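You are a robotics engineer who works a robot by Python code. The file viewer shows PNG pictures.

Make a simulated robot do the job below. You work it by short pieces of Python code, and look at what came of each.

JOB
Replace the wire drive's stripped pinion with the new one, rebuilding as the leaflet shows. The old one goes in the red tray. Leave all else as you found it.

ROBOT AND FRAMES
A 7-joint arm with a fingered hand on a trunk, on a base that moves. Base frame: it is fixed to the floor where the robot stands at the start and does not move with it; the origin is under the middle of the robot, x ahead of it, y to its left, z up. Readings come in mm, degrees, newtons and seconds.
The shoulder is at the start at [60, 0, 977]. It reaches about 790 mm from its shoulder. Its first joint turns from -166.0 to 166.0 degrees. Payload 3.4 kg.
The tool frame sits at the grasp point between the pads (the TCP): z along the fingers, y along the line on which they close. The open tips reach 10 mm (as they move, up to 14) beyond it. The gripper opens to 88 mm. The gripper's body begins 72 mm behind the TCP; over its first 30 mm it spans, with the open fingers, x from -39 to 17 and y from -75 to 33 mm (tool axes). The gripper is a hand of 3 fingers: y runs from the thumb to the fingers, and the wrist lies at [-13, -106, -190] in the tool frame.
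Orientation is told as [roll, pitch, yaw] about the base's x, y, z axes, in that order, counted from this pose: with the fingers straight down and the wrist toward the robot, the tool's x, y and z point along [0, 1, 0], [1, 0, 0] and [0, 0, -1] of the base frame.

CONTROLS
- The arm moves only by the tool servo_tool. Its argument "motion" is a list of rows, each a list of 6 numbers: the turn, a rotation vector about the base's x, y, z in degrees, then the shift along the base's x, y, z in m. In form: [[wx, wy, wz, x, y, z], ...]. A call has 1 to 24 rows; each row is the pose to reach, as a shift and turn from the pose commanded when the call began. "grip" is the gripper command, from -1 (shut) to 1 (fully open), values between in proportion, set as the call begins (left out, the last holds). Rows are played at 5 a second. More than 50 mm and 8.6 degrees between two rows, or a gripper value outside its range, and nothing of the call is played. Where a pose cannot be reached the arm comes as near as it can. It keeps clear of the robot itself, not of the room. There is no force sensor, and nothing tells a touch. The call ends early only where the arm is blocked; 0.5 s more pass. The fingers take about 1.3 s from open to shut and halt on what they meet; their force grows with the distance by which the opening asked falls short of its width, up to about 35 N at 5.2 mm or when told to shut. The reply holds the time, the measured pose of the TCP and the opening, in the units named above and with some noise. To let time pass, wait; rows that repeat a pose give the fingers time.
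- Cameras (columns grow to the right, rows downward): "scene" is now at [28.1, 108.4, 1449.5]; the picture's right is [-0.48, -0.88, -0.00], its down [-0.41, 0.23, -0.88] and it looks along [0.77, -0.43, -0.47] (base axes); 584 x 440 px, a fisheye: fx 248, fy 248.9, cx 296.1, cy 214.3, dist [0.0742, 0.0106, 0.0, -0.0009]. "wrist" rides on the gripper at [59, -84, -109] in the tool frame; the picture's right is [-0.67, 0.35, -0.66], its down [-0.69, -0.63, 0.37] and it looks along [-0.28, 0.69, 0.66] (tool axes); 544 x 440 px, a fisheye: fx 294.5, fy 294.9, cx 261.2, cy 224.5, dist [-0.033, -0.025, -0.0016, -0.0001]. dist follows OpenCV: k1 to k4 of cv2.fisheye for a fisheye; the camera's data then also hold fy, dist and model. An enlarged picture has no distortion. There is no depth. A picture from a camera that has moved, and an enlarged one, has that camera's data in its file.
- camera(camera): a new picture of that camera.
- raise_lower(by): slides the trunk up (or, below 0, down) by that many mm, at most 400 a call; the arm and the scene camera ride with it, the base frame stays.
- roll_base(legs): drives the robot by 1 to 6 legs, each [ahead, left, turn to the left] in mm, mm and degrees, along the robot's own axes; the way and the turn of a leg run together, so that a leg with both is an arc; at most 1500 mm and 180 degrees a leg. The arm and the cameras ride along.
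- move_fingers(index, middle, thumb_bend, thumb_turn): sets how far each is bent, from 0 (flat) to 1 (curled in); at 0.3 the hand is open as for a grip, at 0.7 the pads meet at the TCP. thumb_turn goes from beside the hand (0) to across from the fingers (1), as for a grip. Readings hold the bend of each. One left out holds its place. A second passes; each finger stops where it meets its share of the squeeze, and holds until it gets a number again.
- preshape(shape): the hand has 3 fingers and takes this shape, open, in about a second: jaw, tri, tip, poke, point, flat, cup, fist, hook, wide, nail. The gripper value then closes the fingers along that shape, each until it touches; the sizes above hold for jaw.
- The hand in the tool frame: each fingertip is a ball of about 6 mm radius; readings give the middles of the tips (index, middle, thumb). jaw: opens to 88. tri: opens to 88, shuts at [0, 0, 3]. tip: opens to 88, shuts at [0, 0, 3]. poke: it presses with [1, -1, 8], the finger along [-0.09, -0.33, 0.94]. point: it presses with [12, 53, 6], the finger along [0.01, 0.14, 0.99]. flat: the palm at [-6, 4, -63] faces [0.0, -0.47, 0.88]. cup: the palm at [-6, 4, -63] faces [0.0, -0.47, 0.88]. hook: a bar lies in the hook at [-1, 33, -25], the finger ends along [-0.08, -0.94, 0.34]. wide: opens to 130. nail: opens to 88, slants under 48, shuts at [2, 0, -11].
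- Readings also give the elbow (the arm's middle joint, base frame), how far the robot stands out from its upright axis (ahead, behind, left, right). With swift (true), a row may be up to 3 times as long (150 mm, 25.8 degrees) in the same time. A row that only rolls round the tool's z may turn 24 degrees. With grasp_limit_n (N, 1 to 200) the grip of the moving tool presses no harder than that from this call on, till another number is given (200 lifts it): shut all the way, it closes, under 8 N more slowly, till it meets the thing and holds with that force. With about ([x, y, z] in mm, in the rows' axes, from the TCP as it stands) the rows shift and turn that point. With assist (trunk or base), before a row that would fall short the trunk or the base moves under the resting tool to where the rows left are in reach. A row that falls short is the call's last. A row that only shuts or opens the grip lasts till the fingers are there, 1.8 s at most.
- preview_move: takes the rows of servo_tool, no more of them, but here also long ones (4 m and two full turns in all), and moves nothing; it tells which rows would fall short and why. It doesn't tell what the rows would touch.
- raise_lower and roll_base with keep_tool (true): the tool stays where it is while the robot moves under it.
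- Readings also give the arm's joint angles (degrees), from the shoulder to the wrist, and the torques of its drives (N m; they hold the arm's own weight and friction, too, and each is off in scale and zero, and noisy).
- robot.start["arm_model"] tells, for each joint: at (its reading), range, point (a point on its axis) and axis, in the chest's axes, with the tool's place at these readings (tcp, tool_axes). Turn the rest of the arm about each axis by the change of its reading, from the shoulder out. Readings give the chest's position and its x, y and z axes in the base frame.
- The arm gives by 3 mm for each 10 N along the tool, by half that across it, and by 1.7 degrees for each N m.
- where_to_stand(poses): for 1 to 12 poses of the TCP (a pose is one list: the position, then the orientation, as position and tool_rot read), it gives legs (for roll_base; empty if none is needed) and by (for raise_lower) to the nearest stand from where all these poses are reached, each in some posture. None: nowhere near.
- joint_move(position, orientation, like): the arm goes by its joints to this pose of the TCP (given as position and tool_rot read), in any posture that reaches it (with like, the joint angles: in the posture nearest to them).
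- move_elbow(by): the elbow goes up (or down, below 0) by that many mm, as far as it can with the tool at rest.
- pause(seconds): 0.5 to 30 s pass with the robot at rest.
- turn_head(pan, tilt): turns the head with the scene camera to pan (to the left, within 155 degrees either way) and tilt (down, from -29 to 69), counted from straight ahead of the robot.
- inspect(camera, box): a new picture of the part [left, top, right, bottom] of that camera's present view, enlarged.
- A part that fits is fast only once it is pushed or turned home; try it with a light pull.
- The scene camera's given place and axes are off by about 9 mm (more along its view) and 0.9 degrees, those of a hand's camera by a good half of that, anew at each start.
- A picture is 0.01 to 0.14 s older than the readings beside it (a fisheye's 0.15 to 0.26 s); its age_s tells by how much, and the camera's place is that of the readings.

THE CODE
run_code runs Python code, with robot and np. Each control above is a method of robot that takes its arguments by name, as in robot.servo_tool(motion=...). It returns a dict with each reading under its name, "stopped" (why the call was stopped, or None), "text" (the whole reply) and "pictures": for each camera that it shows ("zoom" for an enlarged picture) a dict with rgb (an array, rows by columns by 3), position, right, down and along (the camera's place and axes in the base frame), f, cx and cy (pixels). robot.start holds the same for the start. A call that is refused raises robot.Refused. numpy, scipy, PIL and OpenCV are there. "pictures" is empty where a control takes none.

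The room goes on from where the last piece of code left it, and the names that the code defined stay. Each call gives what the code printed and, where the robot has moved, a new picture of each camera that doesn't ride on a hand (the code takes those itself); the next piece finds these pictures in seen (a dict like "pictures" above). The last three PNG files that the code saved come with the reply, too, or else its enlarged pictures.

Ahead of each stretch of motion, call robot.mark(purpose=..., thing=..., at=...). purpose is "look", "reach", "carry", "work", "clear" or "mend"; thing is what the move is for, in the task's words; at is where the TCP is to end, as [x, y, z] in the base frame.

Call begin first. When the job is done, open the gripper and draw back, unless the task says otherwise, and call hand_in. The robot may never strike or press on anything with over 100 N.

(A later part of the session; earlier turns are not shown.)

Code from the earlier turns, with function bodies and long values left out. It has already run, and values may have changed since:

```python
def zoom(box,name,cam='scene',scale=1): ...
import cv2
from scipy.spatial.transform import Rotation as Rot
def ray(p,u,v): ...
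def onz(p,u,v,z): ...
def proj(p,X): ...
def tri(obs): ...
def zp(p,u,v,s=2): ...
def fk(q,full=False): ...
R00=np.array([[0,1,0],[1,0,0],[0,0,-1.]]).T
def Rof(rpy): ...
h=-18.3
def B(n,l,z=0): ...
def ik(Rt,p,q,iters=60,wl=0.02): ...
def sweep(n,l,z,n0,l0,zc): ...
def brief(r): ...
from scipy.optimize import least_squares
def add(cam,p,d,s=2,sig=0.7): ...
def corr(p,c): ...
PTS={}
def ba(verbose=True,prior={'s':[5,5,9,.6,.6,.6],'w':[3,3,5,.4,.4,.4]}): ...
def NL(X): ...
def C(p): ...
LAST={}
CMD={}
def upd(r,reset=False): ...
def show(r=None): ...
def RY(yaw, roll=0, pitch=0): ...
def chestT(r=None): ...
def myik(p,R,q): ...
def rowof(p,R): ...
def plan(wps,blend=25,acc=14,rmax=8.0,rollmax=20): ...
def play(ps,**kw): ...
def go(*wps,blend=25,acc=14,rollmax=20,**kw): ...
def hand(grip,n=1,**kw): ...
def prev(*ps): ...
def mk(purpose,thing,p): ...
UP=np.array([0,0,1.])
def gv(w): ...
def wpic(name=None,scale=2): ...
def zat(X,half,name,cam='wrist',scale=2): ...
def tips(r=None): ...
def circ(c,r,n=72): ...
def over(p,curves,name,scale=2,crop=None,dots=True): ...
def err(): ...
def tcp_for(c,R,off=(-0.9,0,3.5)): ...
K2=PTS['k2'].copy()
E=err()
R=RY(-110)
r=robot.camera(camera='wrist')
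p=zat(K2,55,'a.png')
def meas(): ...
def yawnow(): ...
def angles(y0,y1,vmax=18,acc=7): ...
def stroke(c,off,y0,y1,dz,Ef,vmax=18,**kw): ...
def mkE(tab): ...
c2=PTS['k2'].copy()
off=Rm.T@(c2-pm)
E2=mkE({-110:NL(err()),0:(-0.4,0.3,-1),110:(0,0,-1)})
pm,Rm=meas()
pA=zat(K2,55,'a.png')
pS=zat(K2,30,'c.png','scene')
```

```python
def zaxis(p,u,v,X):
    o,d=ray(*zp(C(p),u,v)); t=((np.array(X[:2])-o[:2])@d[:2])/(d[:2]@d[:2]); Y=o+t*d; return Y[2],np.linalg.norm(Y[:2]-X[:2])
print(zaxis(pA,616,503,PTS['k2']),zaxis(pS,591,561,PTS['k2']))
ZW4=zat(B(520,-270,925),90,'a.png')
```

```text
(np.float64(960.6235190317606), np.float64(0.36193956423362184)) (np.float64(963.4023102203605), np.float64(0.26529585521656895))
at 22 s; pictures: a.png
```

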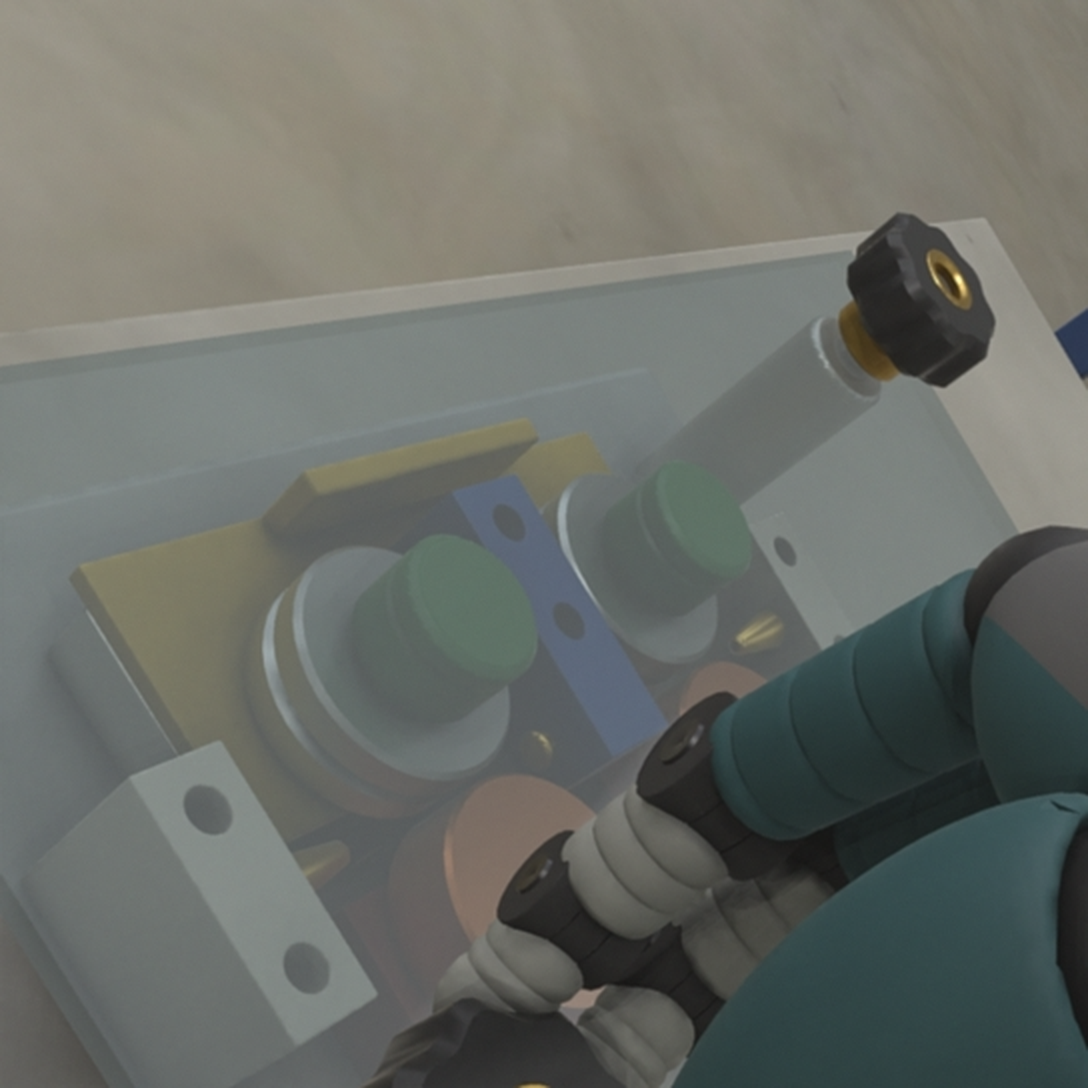

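```python
f4=dict(k1=(950,280),wR1=(208,809),wR2=(306,968),b1=(508,523),b2=(568,621),wL1=(785,551),bBR=(611,758),wRf=(131,778),yFR=(82,567),capR=(471,608),capL=(703,519))
def posefit(p,f,s=2,rot=True):
    names=list(f); X=np.array([PTS[n] for n in names]); uv=(np.array([f[n] for n in names])+.5)/s-.5
    q0=C(p); pm=np.array(LAST['position'])
    def mv(x):
        Rr=Rot.from_rotvec(np.radians(x[3:])).as_matrix(); q=dict(q0)
        q['position']=pm+Rr@(q0['position']-pm)+x[:3]
        for k in ('right','down','along'): q[k]=Rr@q0[k]
        return q
    s_=least_squares(lambda x:np.r_[(proj(mv(x),X)-uv).ravel(),x[3:]/(0.5 if rot else 0.001)],np.zeros(6))
    print('true-reading',np.round(NL(s_.x[:3]),2).tolist(),np.round(NL(s_.x[3:]),2).tolist(),'res',np.round(s_.fun[:-3],1).tolist())
    return s_.x
posefit(ZW4,f4); posefit(ZW4,f4,rot=False)
print(proj(C(pS),tips())*2+.5)
```

```text
true-reading [-0.05, 1.36, 2.13] [-0.42, -0.33, -0.5] res [-0.4, -0.3, 0.5, -0.7, -0.0, -1.0, 0.6, -0.4, 0.3, 0.1, 0.5, -0.5, 0.3, -1.1, -0.2, 0.4, -1.8, 0.2, 0.6, 1.1, -0.2, 2.4]
true-reading [0.64, 2.54, 0.24] [-0.0, 0.0, -0.0] res [0.4, 2.6, -0.3, -2.3, -0.7, -1.8, 1.1, 0.2, 0.9, 0.9, 1.2, 2.3, 1.0, -0.2, -1.3, -1.7, -2.5, -1.1, 1.1, 0.4, 0.6, 3.8]
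[[529.2 658.2]
 [465.6 588.2]
 [708.3 555.7]]
at 22 s; pictures: none, as the robot has not moved
```

```python
mk('work','right nut',c2)
hand(gv(46)); show(); print(LAST['joint torques'],LAST['fingertips'])
ZW5=zat(B(520,-270,925),90,'a.png'); pB=zat(K2,55,'b.png')
```

```text
t 23.2 stop None NL [582.55, -365.26, 959.3] rot [0.2, 0.1, 91.8] err [2.3, -0.5, 0.4] w 46.0 q [31.6, 30.9, 43.7, 88.6, 15.9, 76.5, -105.7] chest z 1017.0
[0.67, -8.01, 2.53, -4.46, 0.5, 0.25, 0.12] [[6.0, 29.5, 3.2], [-8.9, 29.0, 3.0], [0.6, -30.2, 2.2]]
at 23 s; pictures: scene, a.png, b.png
```

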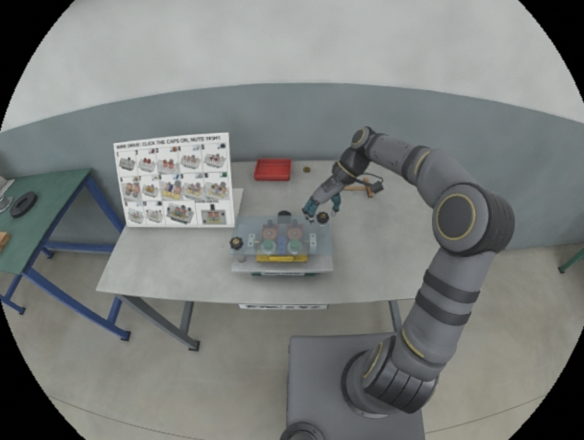

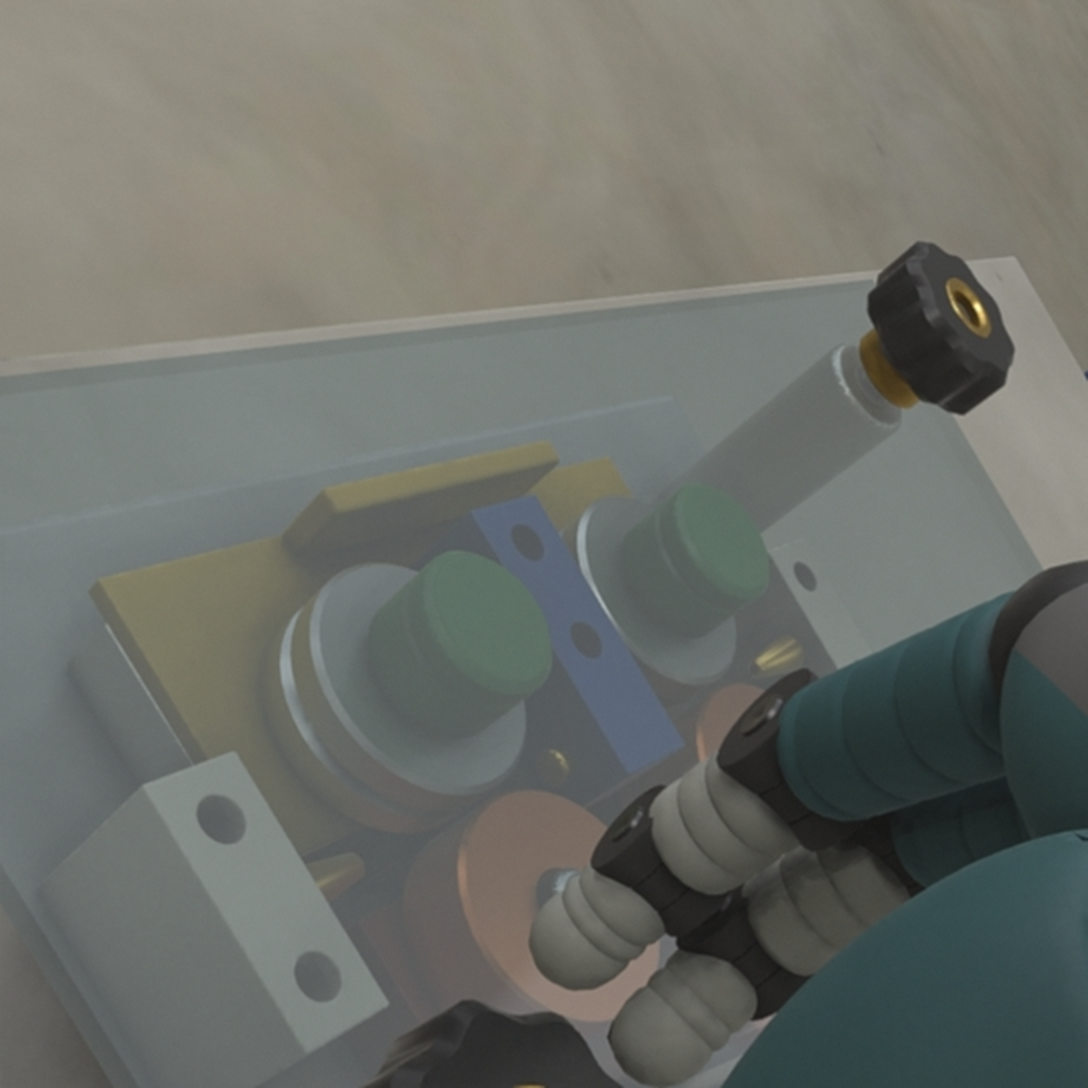

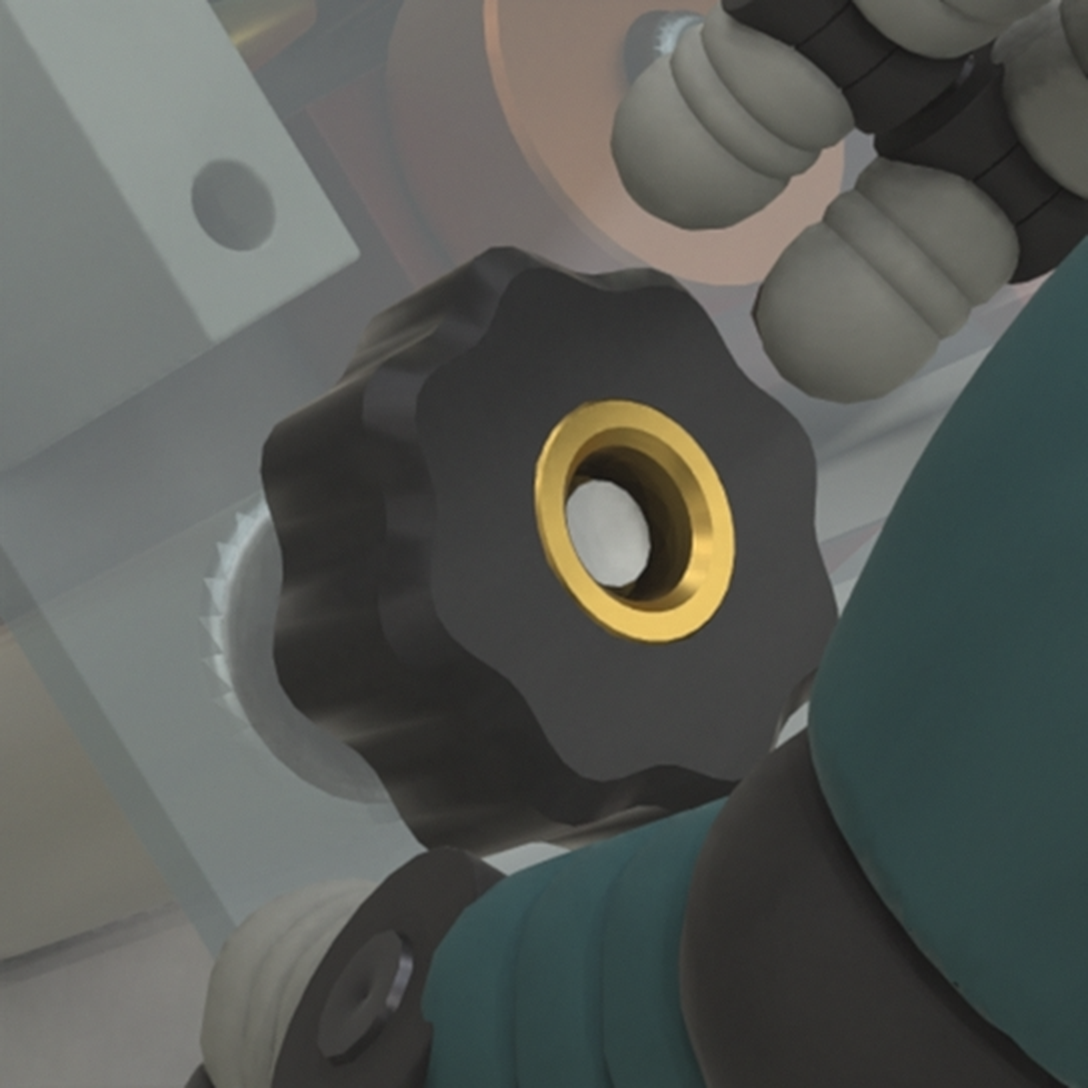

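```python
f5=dict(k1=(969,308),wR1=(221,819),wR2=(318,976),b1=(527,543),b2=(586,639),wL1=(805,577),bBR=(627,773),bBL=(684,746),wRf=(145,787),yFR=(102,580),capR=(488,624),capL=(721,543))
posefit(ZW5,f5); posefit(ZW5,f5,rot=False)
print(zaxis(pB,635,521,PTS['k2']))
add('w',ZW5,f5,sig=1); add('w',pB,dict(wR2=(233,205)),sig=1.5)
old={n:PTS[n].copy() for n in PTS}
sd=ba()
for n in ('k1','k2','capR','pR','wR1','pin','r1','cFL','cFR','cBL','pFL','b1','yFR'): print(n,NL(PTS[n]),NL(PTS[n]-old[n]),sd[n])
print(zaxis(pB,635,521,PTS['k2']))
```

```text
true-reading [-1.16, 2.04, 0.89] [-0.42, -0.2, 0.13] res [-0.2, -0.2, 1.1, -1.0, 0.2, -0.7, 0.5, -0.5, 0.2, 0.7, 0.5, -0.9, 0.4, 0.2, -0.8, -0.2, -0.0, 0.1, -2.0, 0.4, 0.1, 0.9, -0.0, 1.5]
true-reading [-1.43, 2.62, -0.87] [-0.0, -0.0, 0.0] res [-1.3, -0.5, 1.4, -0.9, 1.2, -0.0, 0.2, -0.7, 0.3, 0.6, -0.3, -0.8, 1.0, 0.3, -0.5, -0.1, 0.0, 0.1, -3.1, 0.3, 0.6, 0.4, -0.3, 1.3]
(np.float64(960.9712415392448), np.float64(1.5485629505458096))
cal [-6.73, 11.84, 4.04, -0.16, -0.89, -0.19] [6.29, 4.17, -5.43, 0.11, -0.33, -0.27] sd [0.94, 1.08, 1.22, 0.1, 0.08, 0.08, 0.5, 0.39, 0.56, 0.07, 0.09, 0.09]
rms 0.7676045066405661 big [('capL', 2, [2.9, -1.2]), ('k2', 7, [0.9, -2.3])]
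k1 [ 498.  -149.9  962.1] [ 0.4  0.  -0.4] [0.4 0.5 0.6]
k2 [ 580.9 -365.4  961.9] [ 0.3 -0.1 -0.5] [0.2 0.2 0.6]
capR [ 519.5 -291.9  929.8] [ 0.2 -0.1 -0.3] [0.3 0.3 0.6]
pR [ 560.4 -291.6  917.6] [ 0.2 -0.2 -0.5] [0.3 0.3 0.7]
wR1 [ 528.4 -340.   914. ] [ 0.3 -0.3 -0.8] [0.3 0.2 0.6]
pin [ 950.1 -334.9  831.3] [ 1.  -0.6 -2.5] [1.8 1.  1.6]
r1 [ 793.5 -416.9  833.6] [ 0.8 -0.6 -1.9] [1.2 1.  1.3]
cFL [ 476.2 -130.4  939.3] [ 0.4  0.  -0.5] [0.6 0.5 0.7]
cFR [ 479.1 -386.3  939.3] [ 0.3 -0.2 -0.4] [0.4 0.4 0.7]
cBL [ 599.9 -128.7  939.4] [ 0.3 -0.1 -0.5] [0.6 0.6 0.7]
pFL [ 465.6 -124.8  878.1] [ 0.2  0.  -0.4] [0.6 0.5 0.7]
b1 [ 504.7 -258.1  918.1] [ 0.2 -0.1 -0.4] [0.3 0.4 0.6]
yFR [ 485.9 -324.4  897.8] [ 0.2 -0.1 -0.3] [0.3 0.3 0.7]
(np.float64(961.9781498996695), np.float64(0.3531433272904842))
at 23 s; pictures: none, as the robot has not moved
```

```python
E2=mkE({-135:(2.2,0.3,-0.5),-110:(1.8,0.3,-0.5),0:(-0.4,0.3,0),110:(1.8,0.2,0.4),135:(2.2,0.2,0.4)})
c2=PTS['k2'].copy(); c2[2]=958.5; off=np.array([-0.8,-0.5,0])
stroke(c2,off,110,-115,0,E2,vmax=22); show()
hand(-1,grasp_limit_n=12); show(); print(LAST['fingertips'],LAST['joint torques'])
stroke(c2,off,-115,135,1.5,E2); show(); print(LAST['fingertips'],LAST['joint torques'])
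pA=zat(K2,55,'a.png'); pS=zat(K2,30,'c.png','scene')
```

```text
t 26.5 stop None NL [580.59, -366.96, 960.0] rot [0.0, 0.0, -133.3] err [1.02, -0.43, 1.0] w 46.0 q [109.4, -64.0, 94.4, 78.2, 28.0, 101.7, 103.7] chest z 1016.9
t 28.0 stop None NL [580.74, -367.12, 959.9] rot [0.0, 0.1, -133.2] err [1.18, -0.58, 0.9] w 27.1 q [109.4, -64.0, 94.4, 78.3, 28.0, 101.6, 103.6] chest z 1016.8
[[6.0, 18.5, 3.0], [-9.7, 16.8, 3.3], [-0.4, -20.2, 1.9]] [0.06, 10.0, -5.45, -2.31, -0.38, 0.08, 0.06]
t 31.7 stop None NL [579.8, -366.8, 959.1] rot [-0.1, 0.1, 116.6] err [1.98, -0.94, -0.5] w 22.7 q [21.9, 37.7, 39.8, 77.0, 8.6, 91.8, -120.8] chest z 1017.5
[[4.5, 16.4, 2.3], [-9.7, 16.8, 3.3], [0.4, -20.2, 3.3]] [-0.7, -6.35, 2.33, -2.87, 0.08, -0.2, -0.05]
at 32 s; pictures: scene, a.png, c.png
```

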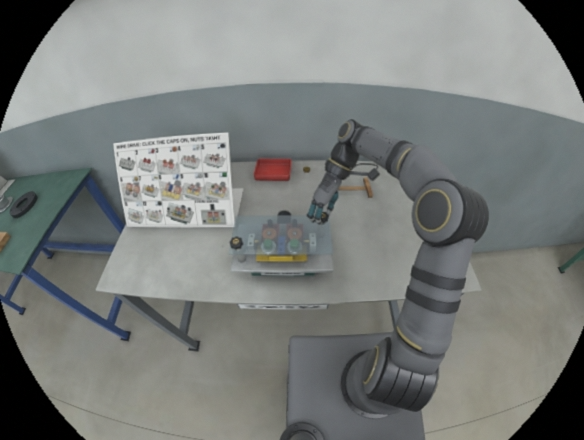

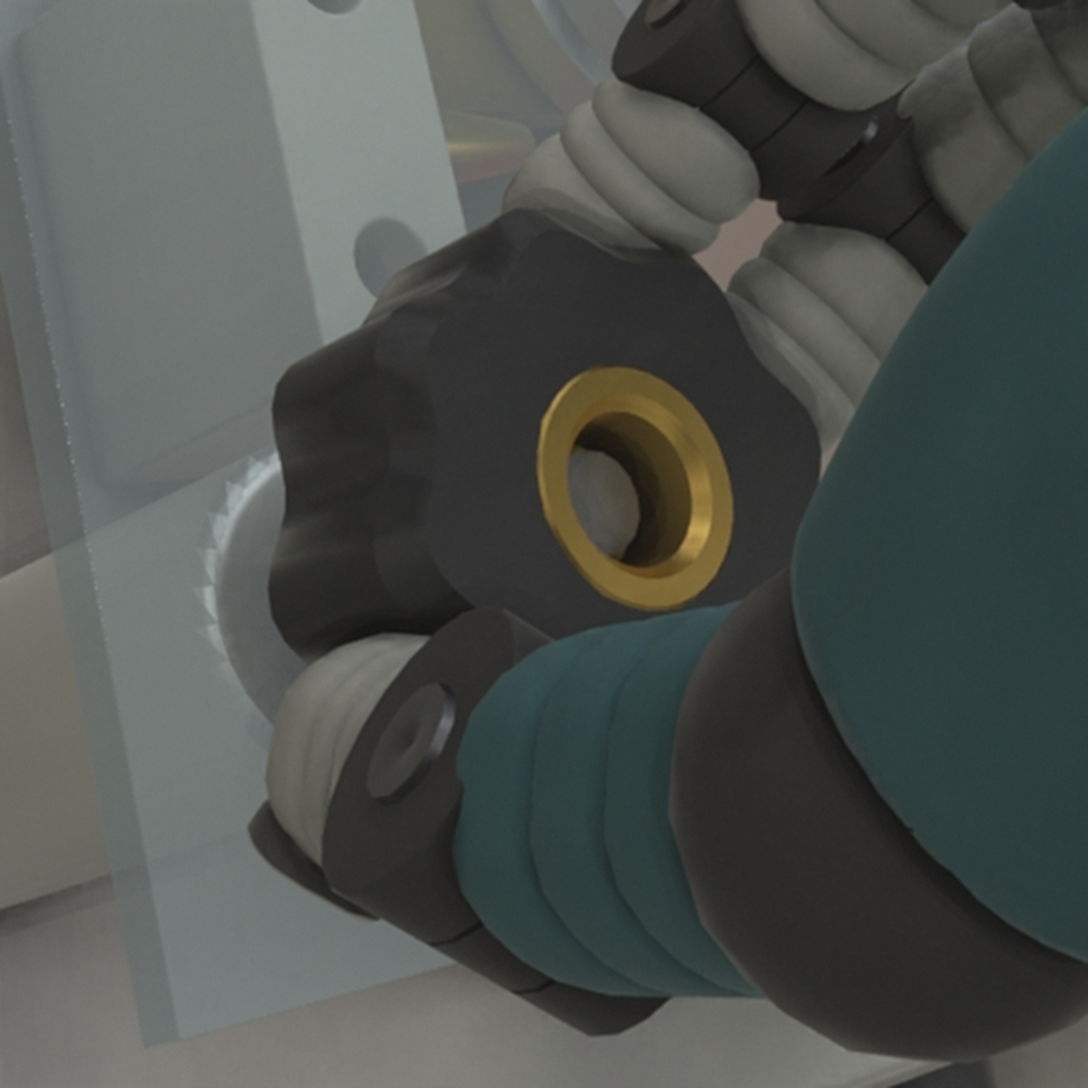

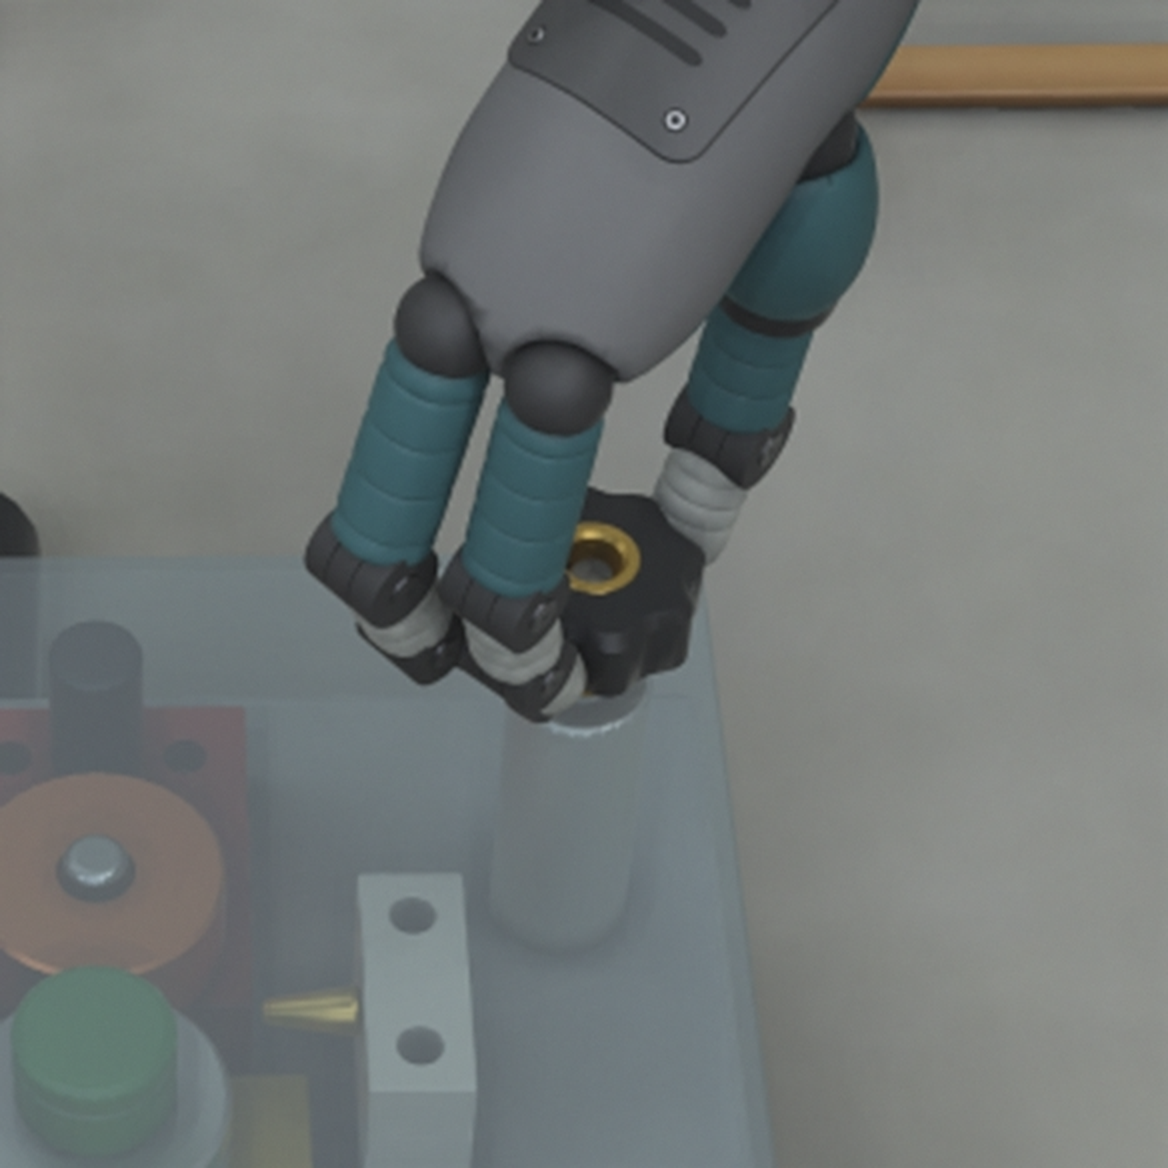

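```python
def ring(p):
    im=cv2.GaussianBlur(p['rgb'],(5,5),0); hsv=cv2.cvtColor(im,cv2.COLOR_RGB2HSV)
    m=((hsv[...,0]>13)&(hsv[...,0]<32)&(hsv[...,1]>110)&(hsv[...,2]>60)).astype(np.uint8)
    m=cv2.morphologyEx(m,cv2.MORPH_CLOSE,np.ones((5,5),np.uint8))
    cs,_=cv2.findContours(m,cv2.RETR_EXTERNAL,cv2.CHAIN_APPROX_NONE)
    c=max(cs,key=lambda c:cv2.contourArea(cv2.convexHull(c)))
    (u,v),(a,b),an=cv2.fitEllipse(c); return u,v,a,b
def ringz(K,name='a.png'):
    p=zat(K,55,name); u,v,a,b=ring(p); z,d=zaxis(p,u*2+.5,v*2+.5,K)
    pm,Rm=meas(); X=onz(C(p),u,v,z)
    print('ring z %.2f miss %.2f  ell %.0f %.0f in tool'%(z,d,a,b),Rm.T@(X-pm)); return z
ringz(K2)
def cycle(c,y0,y1,dz,Ef,lim=12,yfrom=None,off=np.array([-0.8,-0.5,0])):
    yf=y1 if yfrom is None else yfrom
    hand(gv(44))
    stroke(c,off,yf,y0,0,Ef,vmax=22)
    hand(-1,grasp_limit_n=lim); w0=LAST['width']
    stroke(c,off,y0,y1,dz,Ef,vmax=20); show(); print(w0,LAST['fingertips'],LAST['joint torques'])
c2[2]=959.0
cycle(c2,-135,135,3.5,E2); ringz(K2)
```

```text
ring z 961.81 miss 0.25  ell 91 125 in tool [-1.4  0.6 -2.7]
t 44.0 stop None NL [579.51, -365.63, 962.7] rot [-0.1, 0.1, 116.8] err [1.7, 0.23, 0.6] w 22.3 q [18.0, 35.8, 33.5, 76.7, 11.9, 92.9, -123.3] chest z 1017.4
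23.9 [[4.8, 16.8, 2.7], [-9.8, 17.3, 4.2], [0.3, -19.0, 3.5]] [0.18, -9.53, 2.4, -5.23, 0.51, 0.54, 0.11]
ring z 963.67 miss 0.53  ell 91 122 in tool [-1.5 -0.9 -1. ]
at 44 s; pictures: scene, a.png
```

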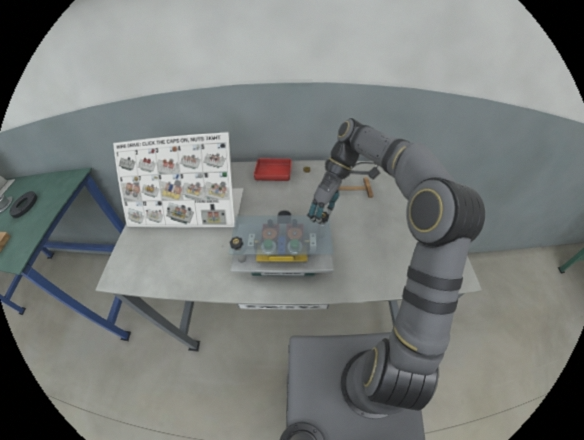

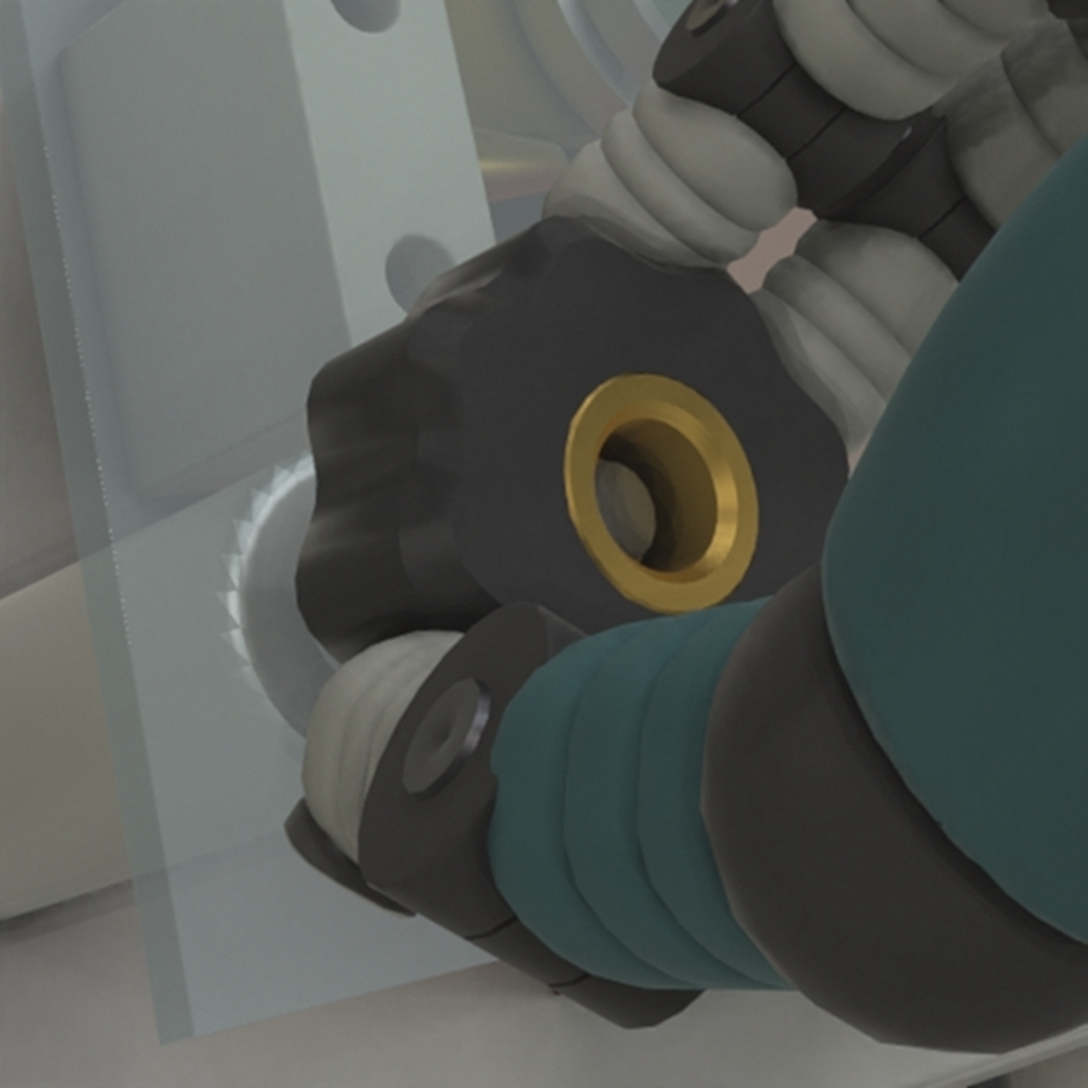

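```python
c2[2]=960.0
cycle(c2,-135,135,3.5,E2); ringz(K2)
```

```text
t 54.7 stop None NL [579.45, -365.76, 962.6] rot [0.0, 0.2, 116.9] err [1.64, 0.1, -0.5] w 21.7 q [16.4, 35.1, 31.0, 76.6, 13.3, 93.3, -124.1] chest z 1017.0
22.9 [[6.0, 16.3, 3.0], [-10.0, 15.2, 4.2], [1.4, -19.8, 3.4]] [1.11, -9.44, 1.22, -5.34, -0.15, 0.57, 0.04]
ring z 963.51 miss 0.84  ell 92 122 in tool [-1.9 -1.  -0.9]
at 55 s; pictures: scene, a.png
```

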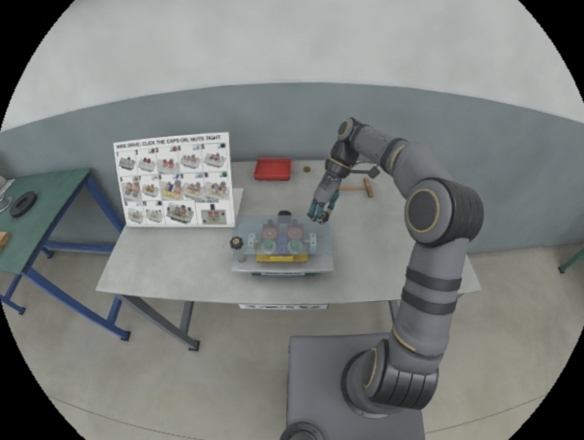

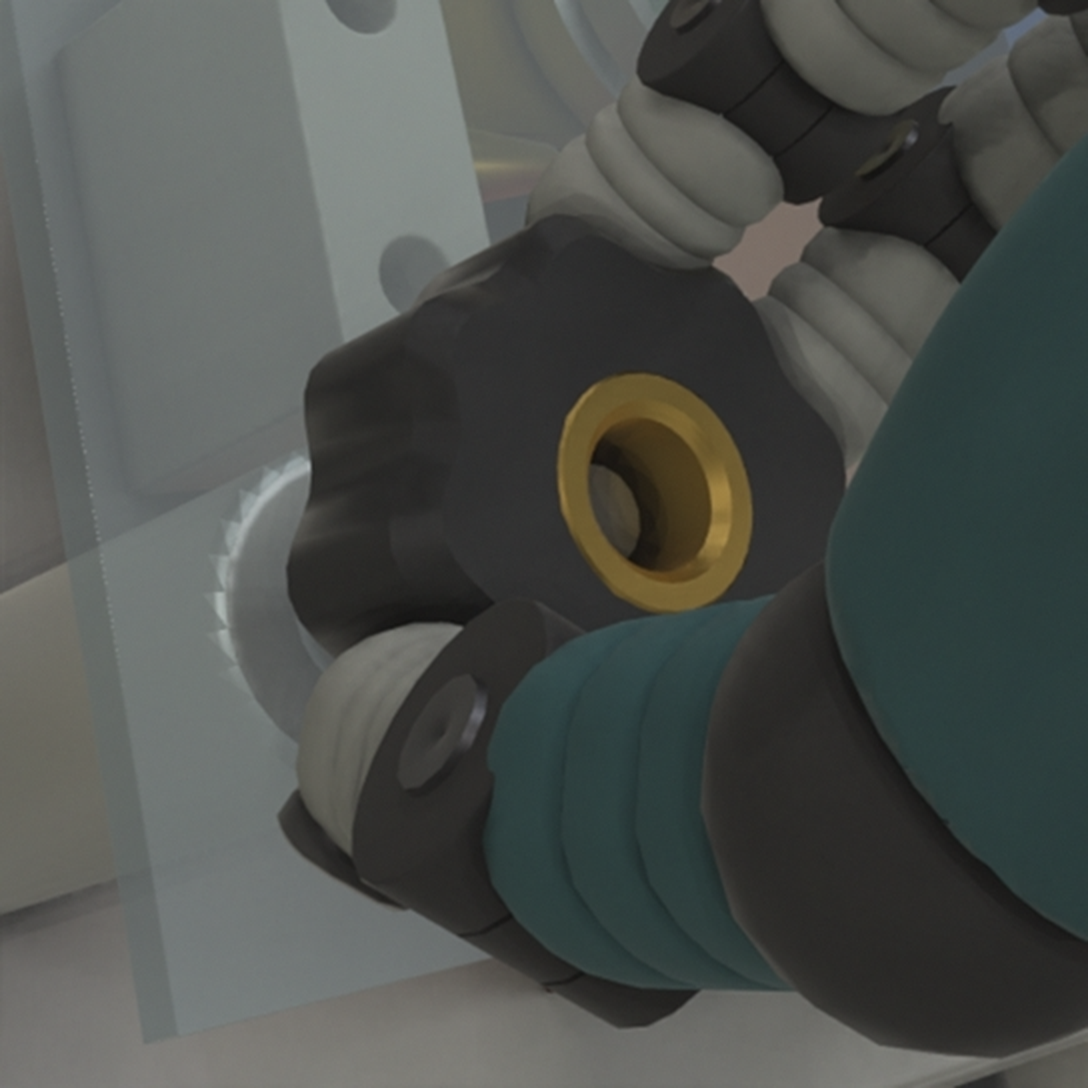

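```python
pS=zat(K2,22,'c.png','scene')
zoom([112,150,152,190],'a.png',scale=2)
zoom([120,195,165,230],'b.png',scale=2)
```

```text
at 55 s; pictures: c.png, a.png, b.png
```

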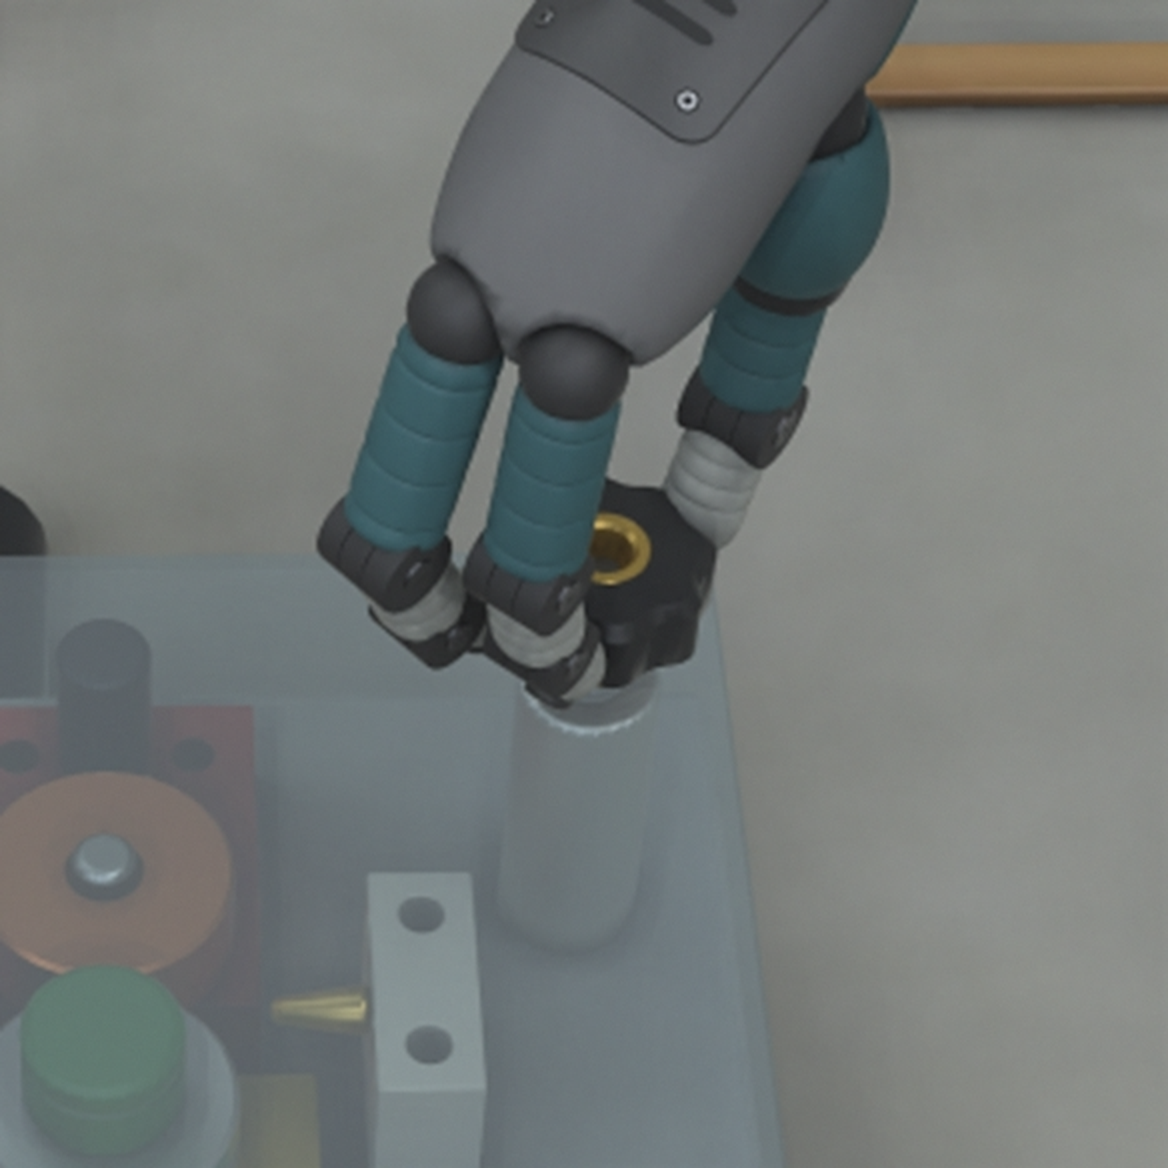

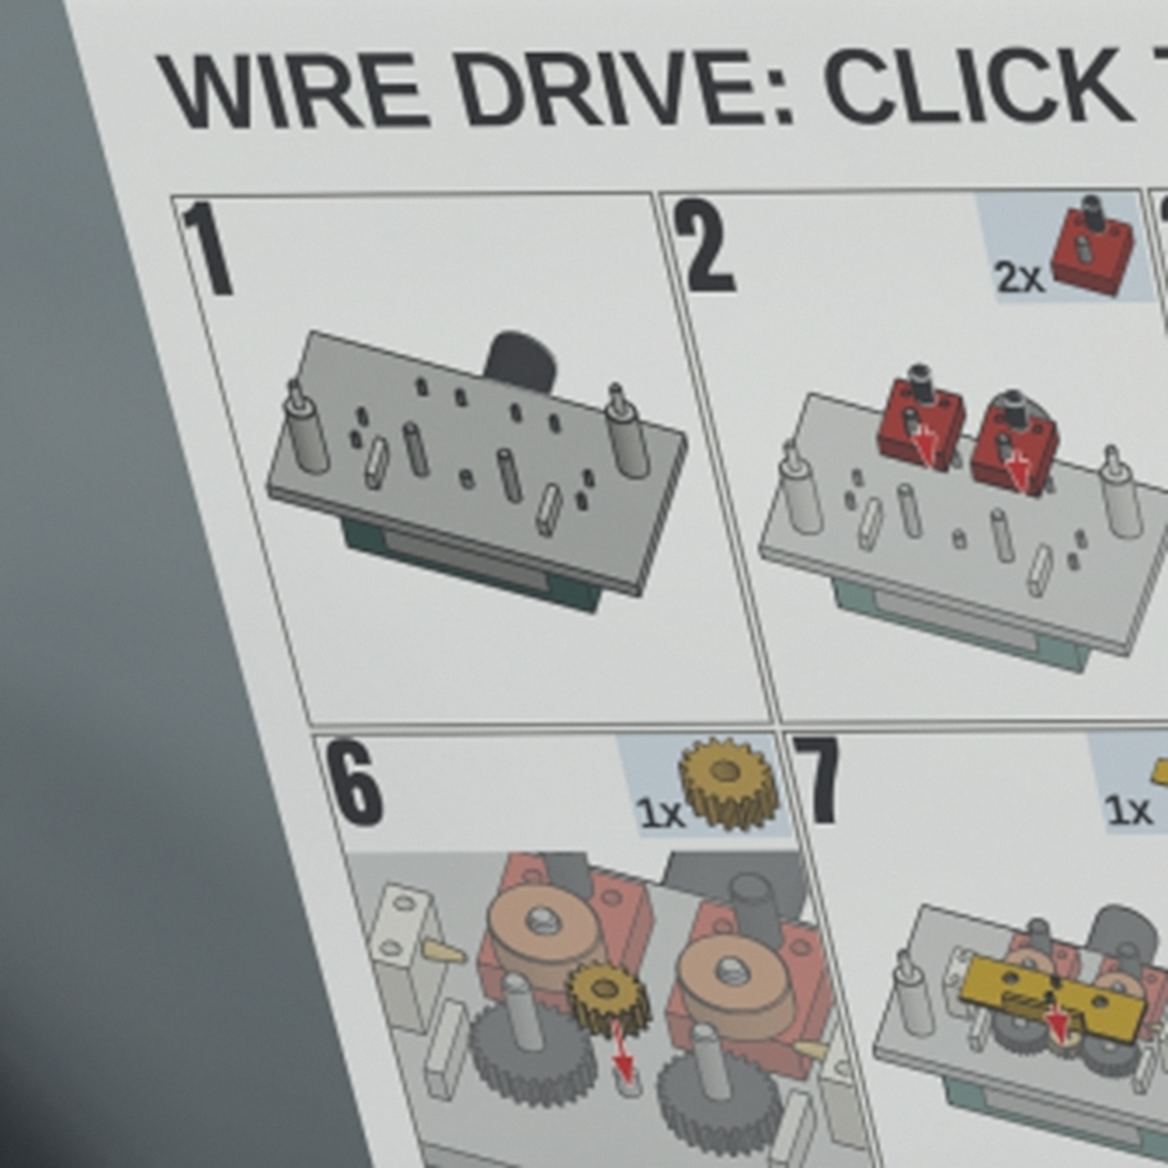

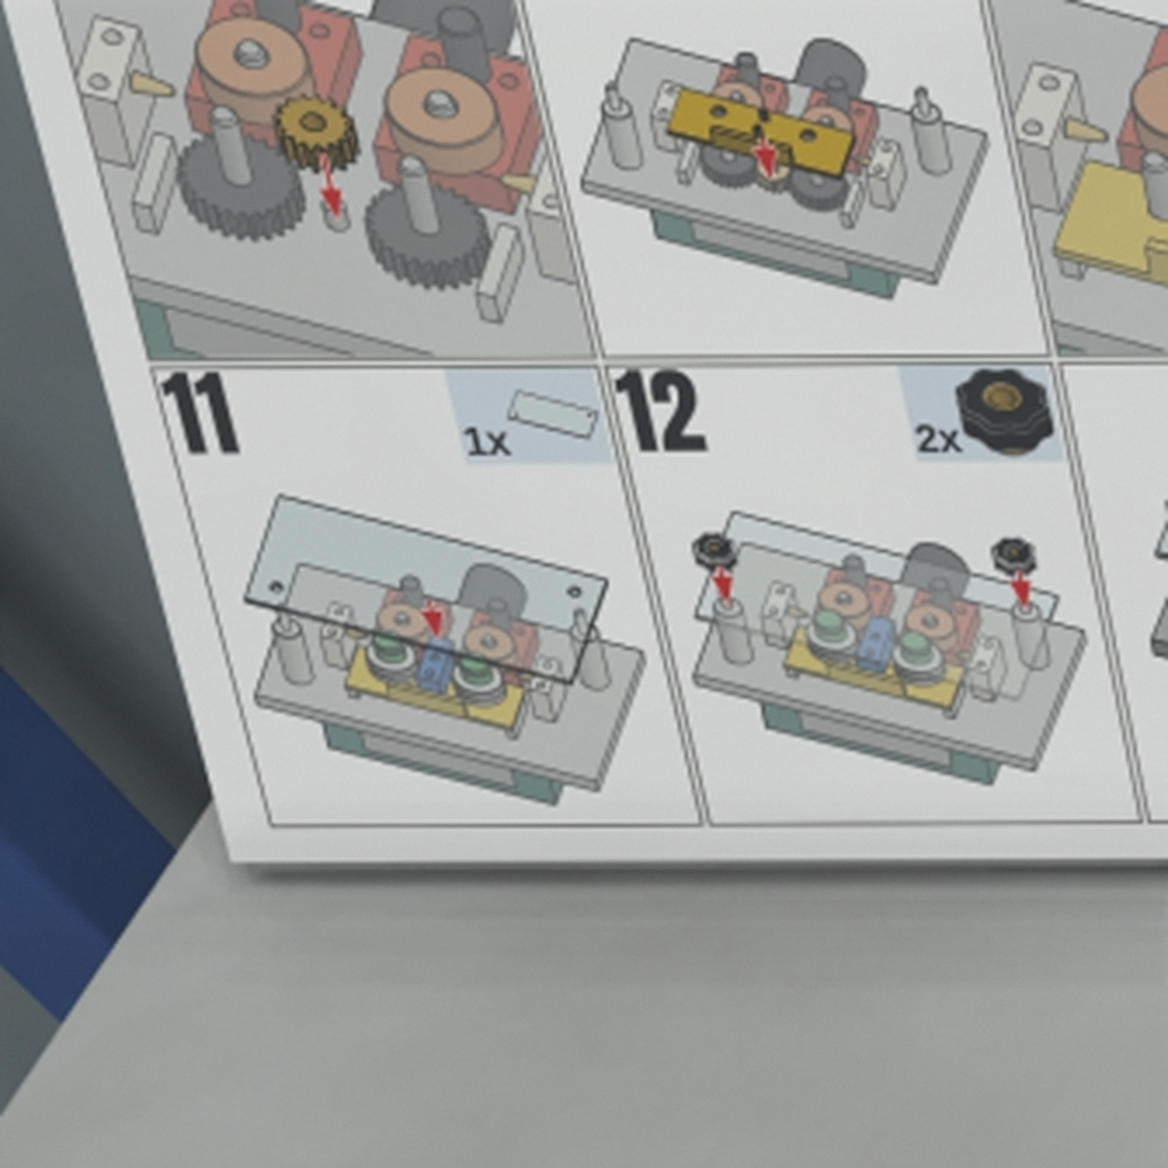

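```python
def ringS(K,name=None):
    p=zat(K,22,name or 'tmp.png','scene')
    im=cv2.GaussianBlur(p['rgb'],(3,3),0); hsv=cv2.cvtColor(im,cv2.COLOR_RGB2HSV)
    m=((hsv[...,0]>13)&(hsv[...,0]<32)&(hsv[...,1]>110)&(hsv[...,2]>70)).astype(np.uint8)
    u0,v0=proj(C(p),K)[0]; yy,xx=np.nonzero(m); s=(abs(xx-u0)<32)&(yy>v0-60)&(yy<v0+22)
    if s.sum()<30: return None
    v=(np.percentile(yy[s],0.5)+np.percentile(yy[s],99.5))/2
    zs=np.linspace(955,1000,451); vv=proj(C(p),np.array([[K[0],K[1],z] for z in zs]))[:,1]
    return float(zs[np.argmin(abs(vv-v))])
z=ringS(PTS['k2']); print('z now',z)
turns2=1010
for i in range(2):
    c2[2]+=0.94
    cycle(c2,-135,135,3.5,E2); turns2+=270
    z1=ringS(PTS['k2'],'c.png'); print(turns2,'ring',z1)
    if z1 is None or z1-z>1.6: break
    z=z1
ringz(K2)
```

```text
z now 966.0
t 65.7 stop None NL [588.92, -360.31, 962.5] rot [-0.8, 0.4, 115.4] err [11.11, 5.55, -1.54] w 21.3 q [16.0, 35.3, 30.8, 75.9, 14.0, 92.1, -123.3] chest z 1016.4
25.6 [[3.4, 19.4, 4.0], [-9.5, 7.1, 0.3], [5.8, -17.9, 2.0]] [1.32, -7.32, 0.32, 2.15, -1.58, 6.63, 0.59]
1280 ring 966.1
t 76.2 stop None NL [574.99, -366.91, 967.0] rot [0.2, 0.1, 116.8] err [-2.82, -1.06, 2.02] w 16.1 q [15.9, 34.4, 30.1, 77.1, 14.0, 93.5, -124.0] chest z 1017.6
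23.1 [[6.3, 11.0, 2.4], [-10.0, 15.8, 4.6], [11.3, -8.8, 0.1]] [-0.32, -8.65, 2.39, -7.07, 0.68, -2.22, -0.34]
1550 ring 970.8
ring z 935.83 miss 3.34  ell 4 24 in tool [-2.4 -1.  31.2]
at 76 s; pictures: scene, tmp.png, c.png, a.png
```

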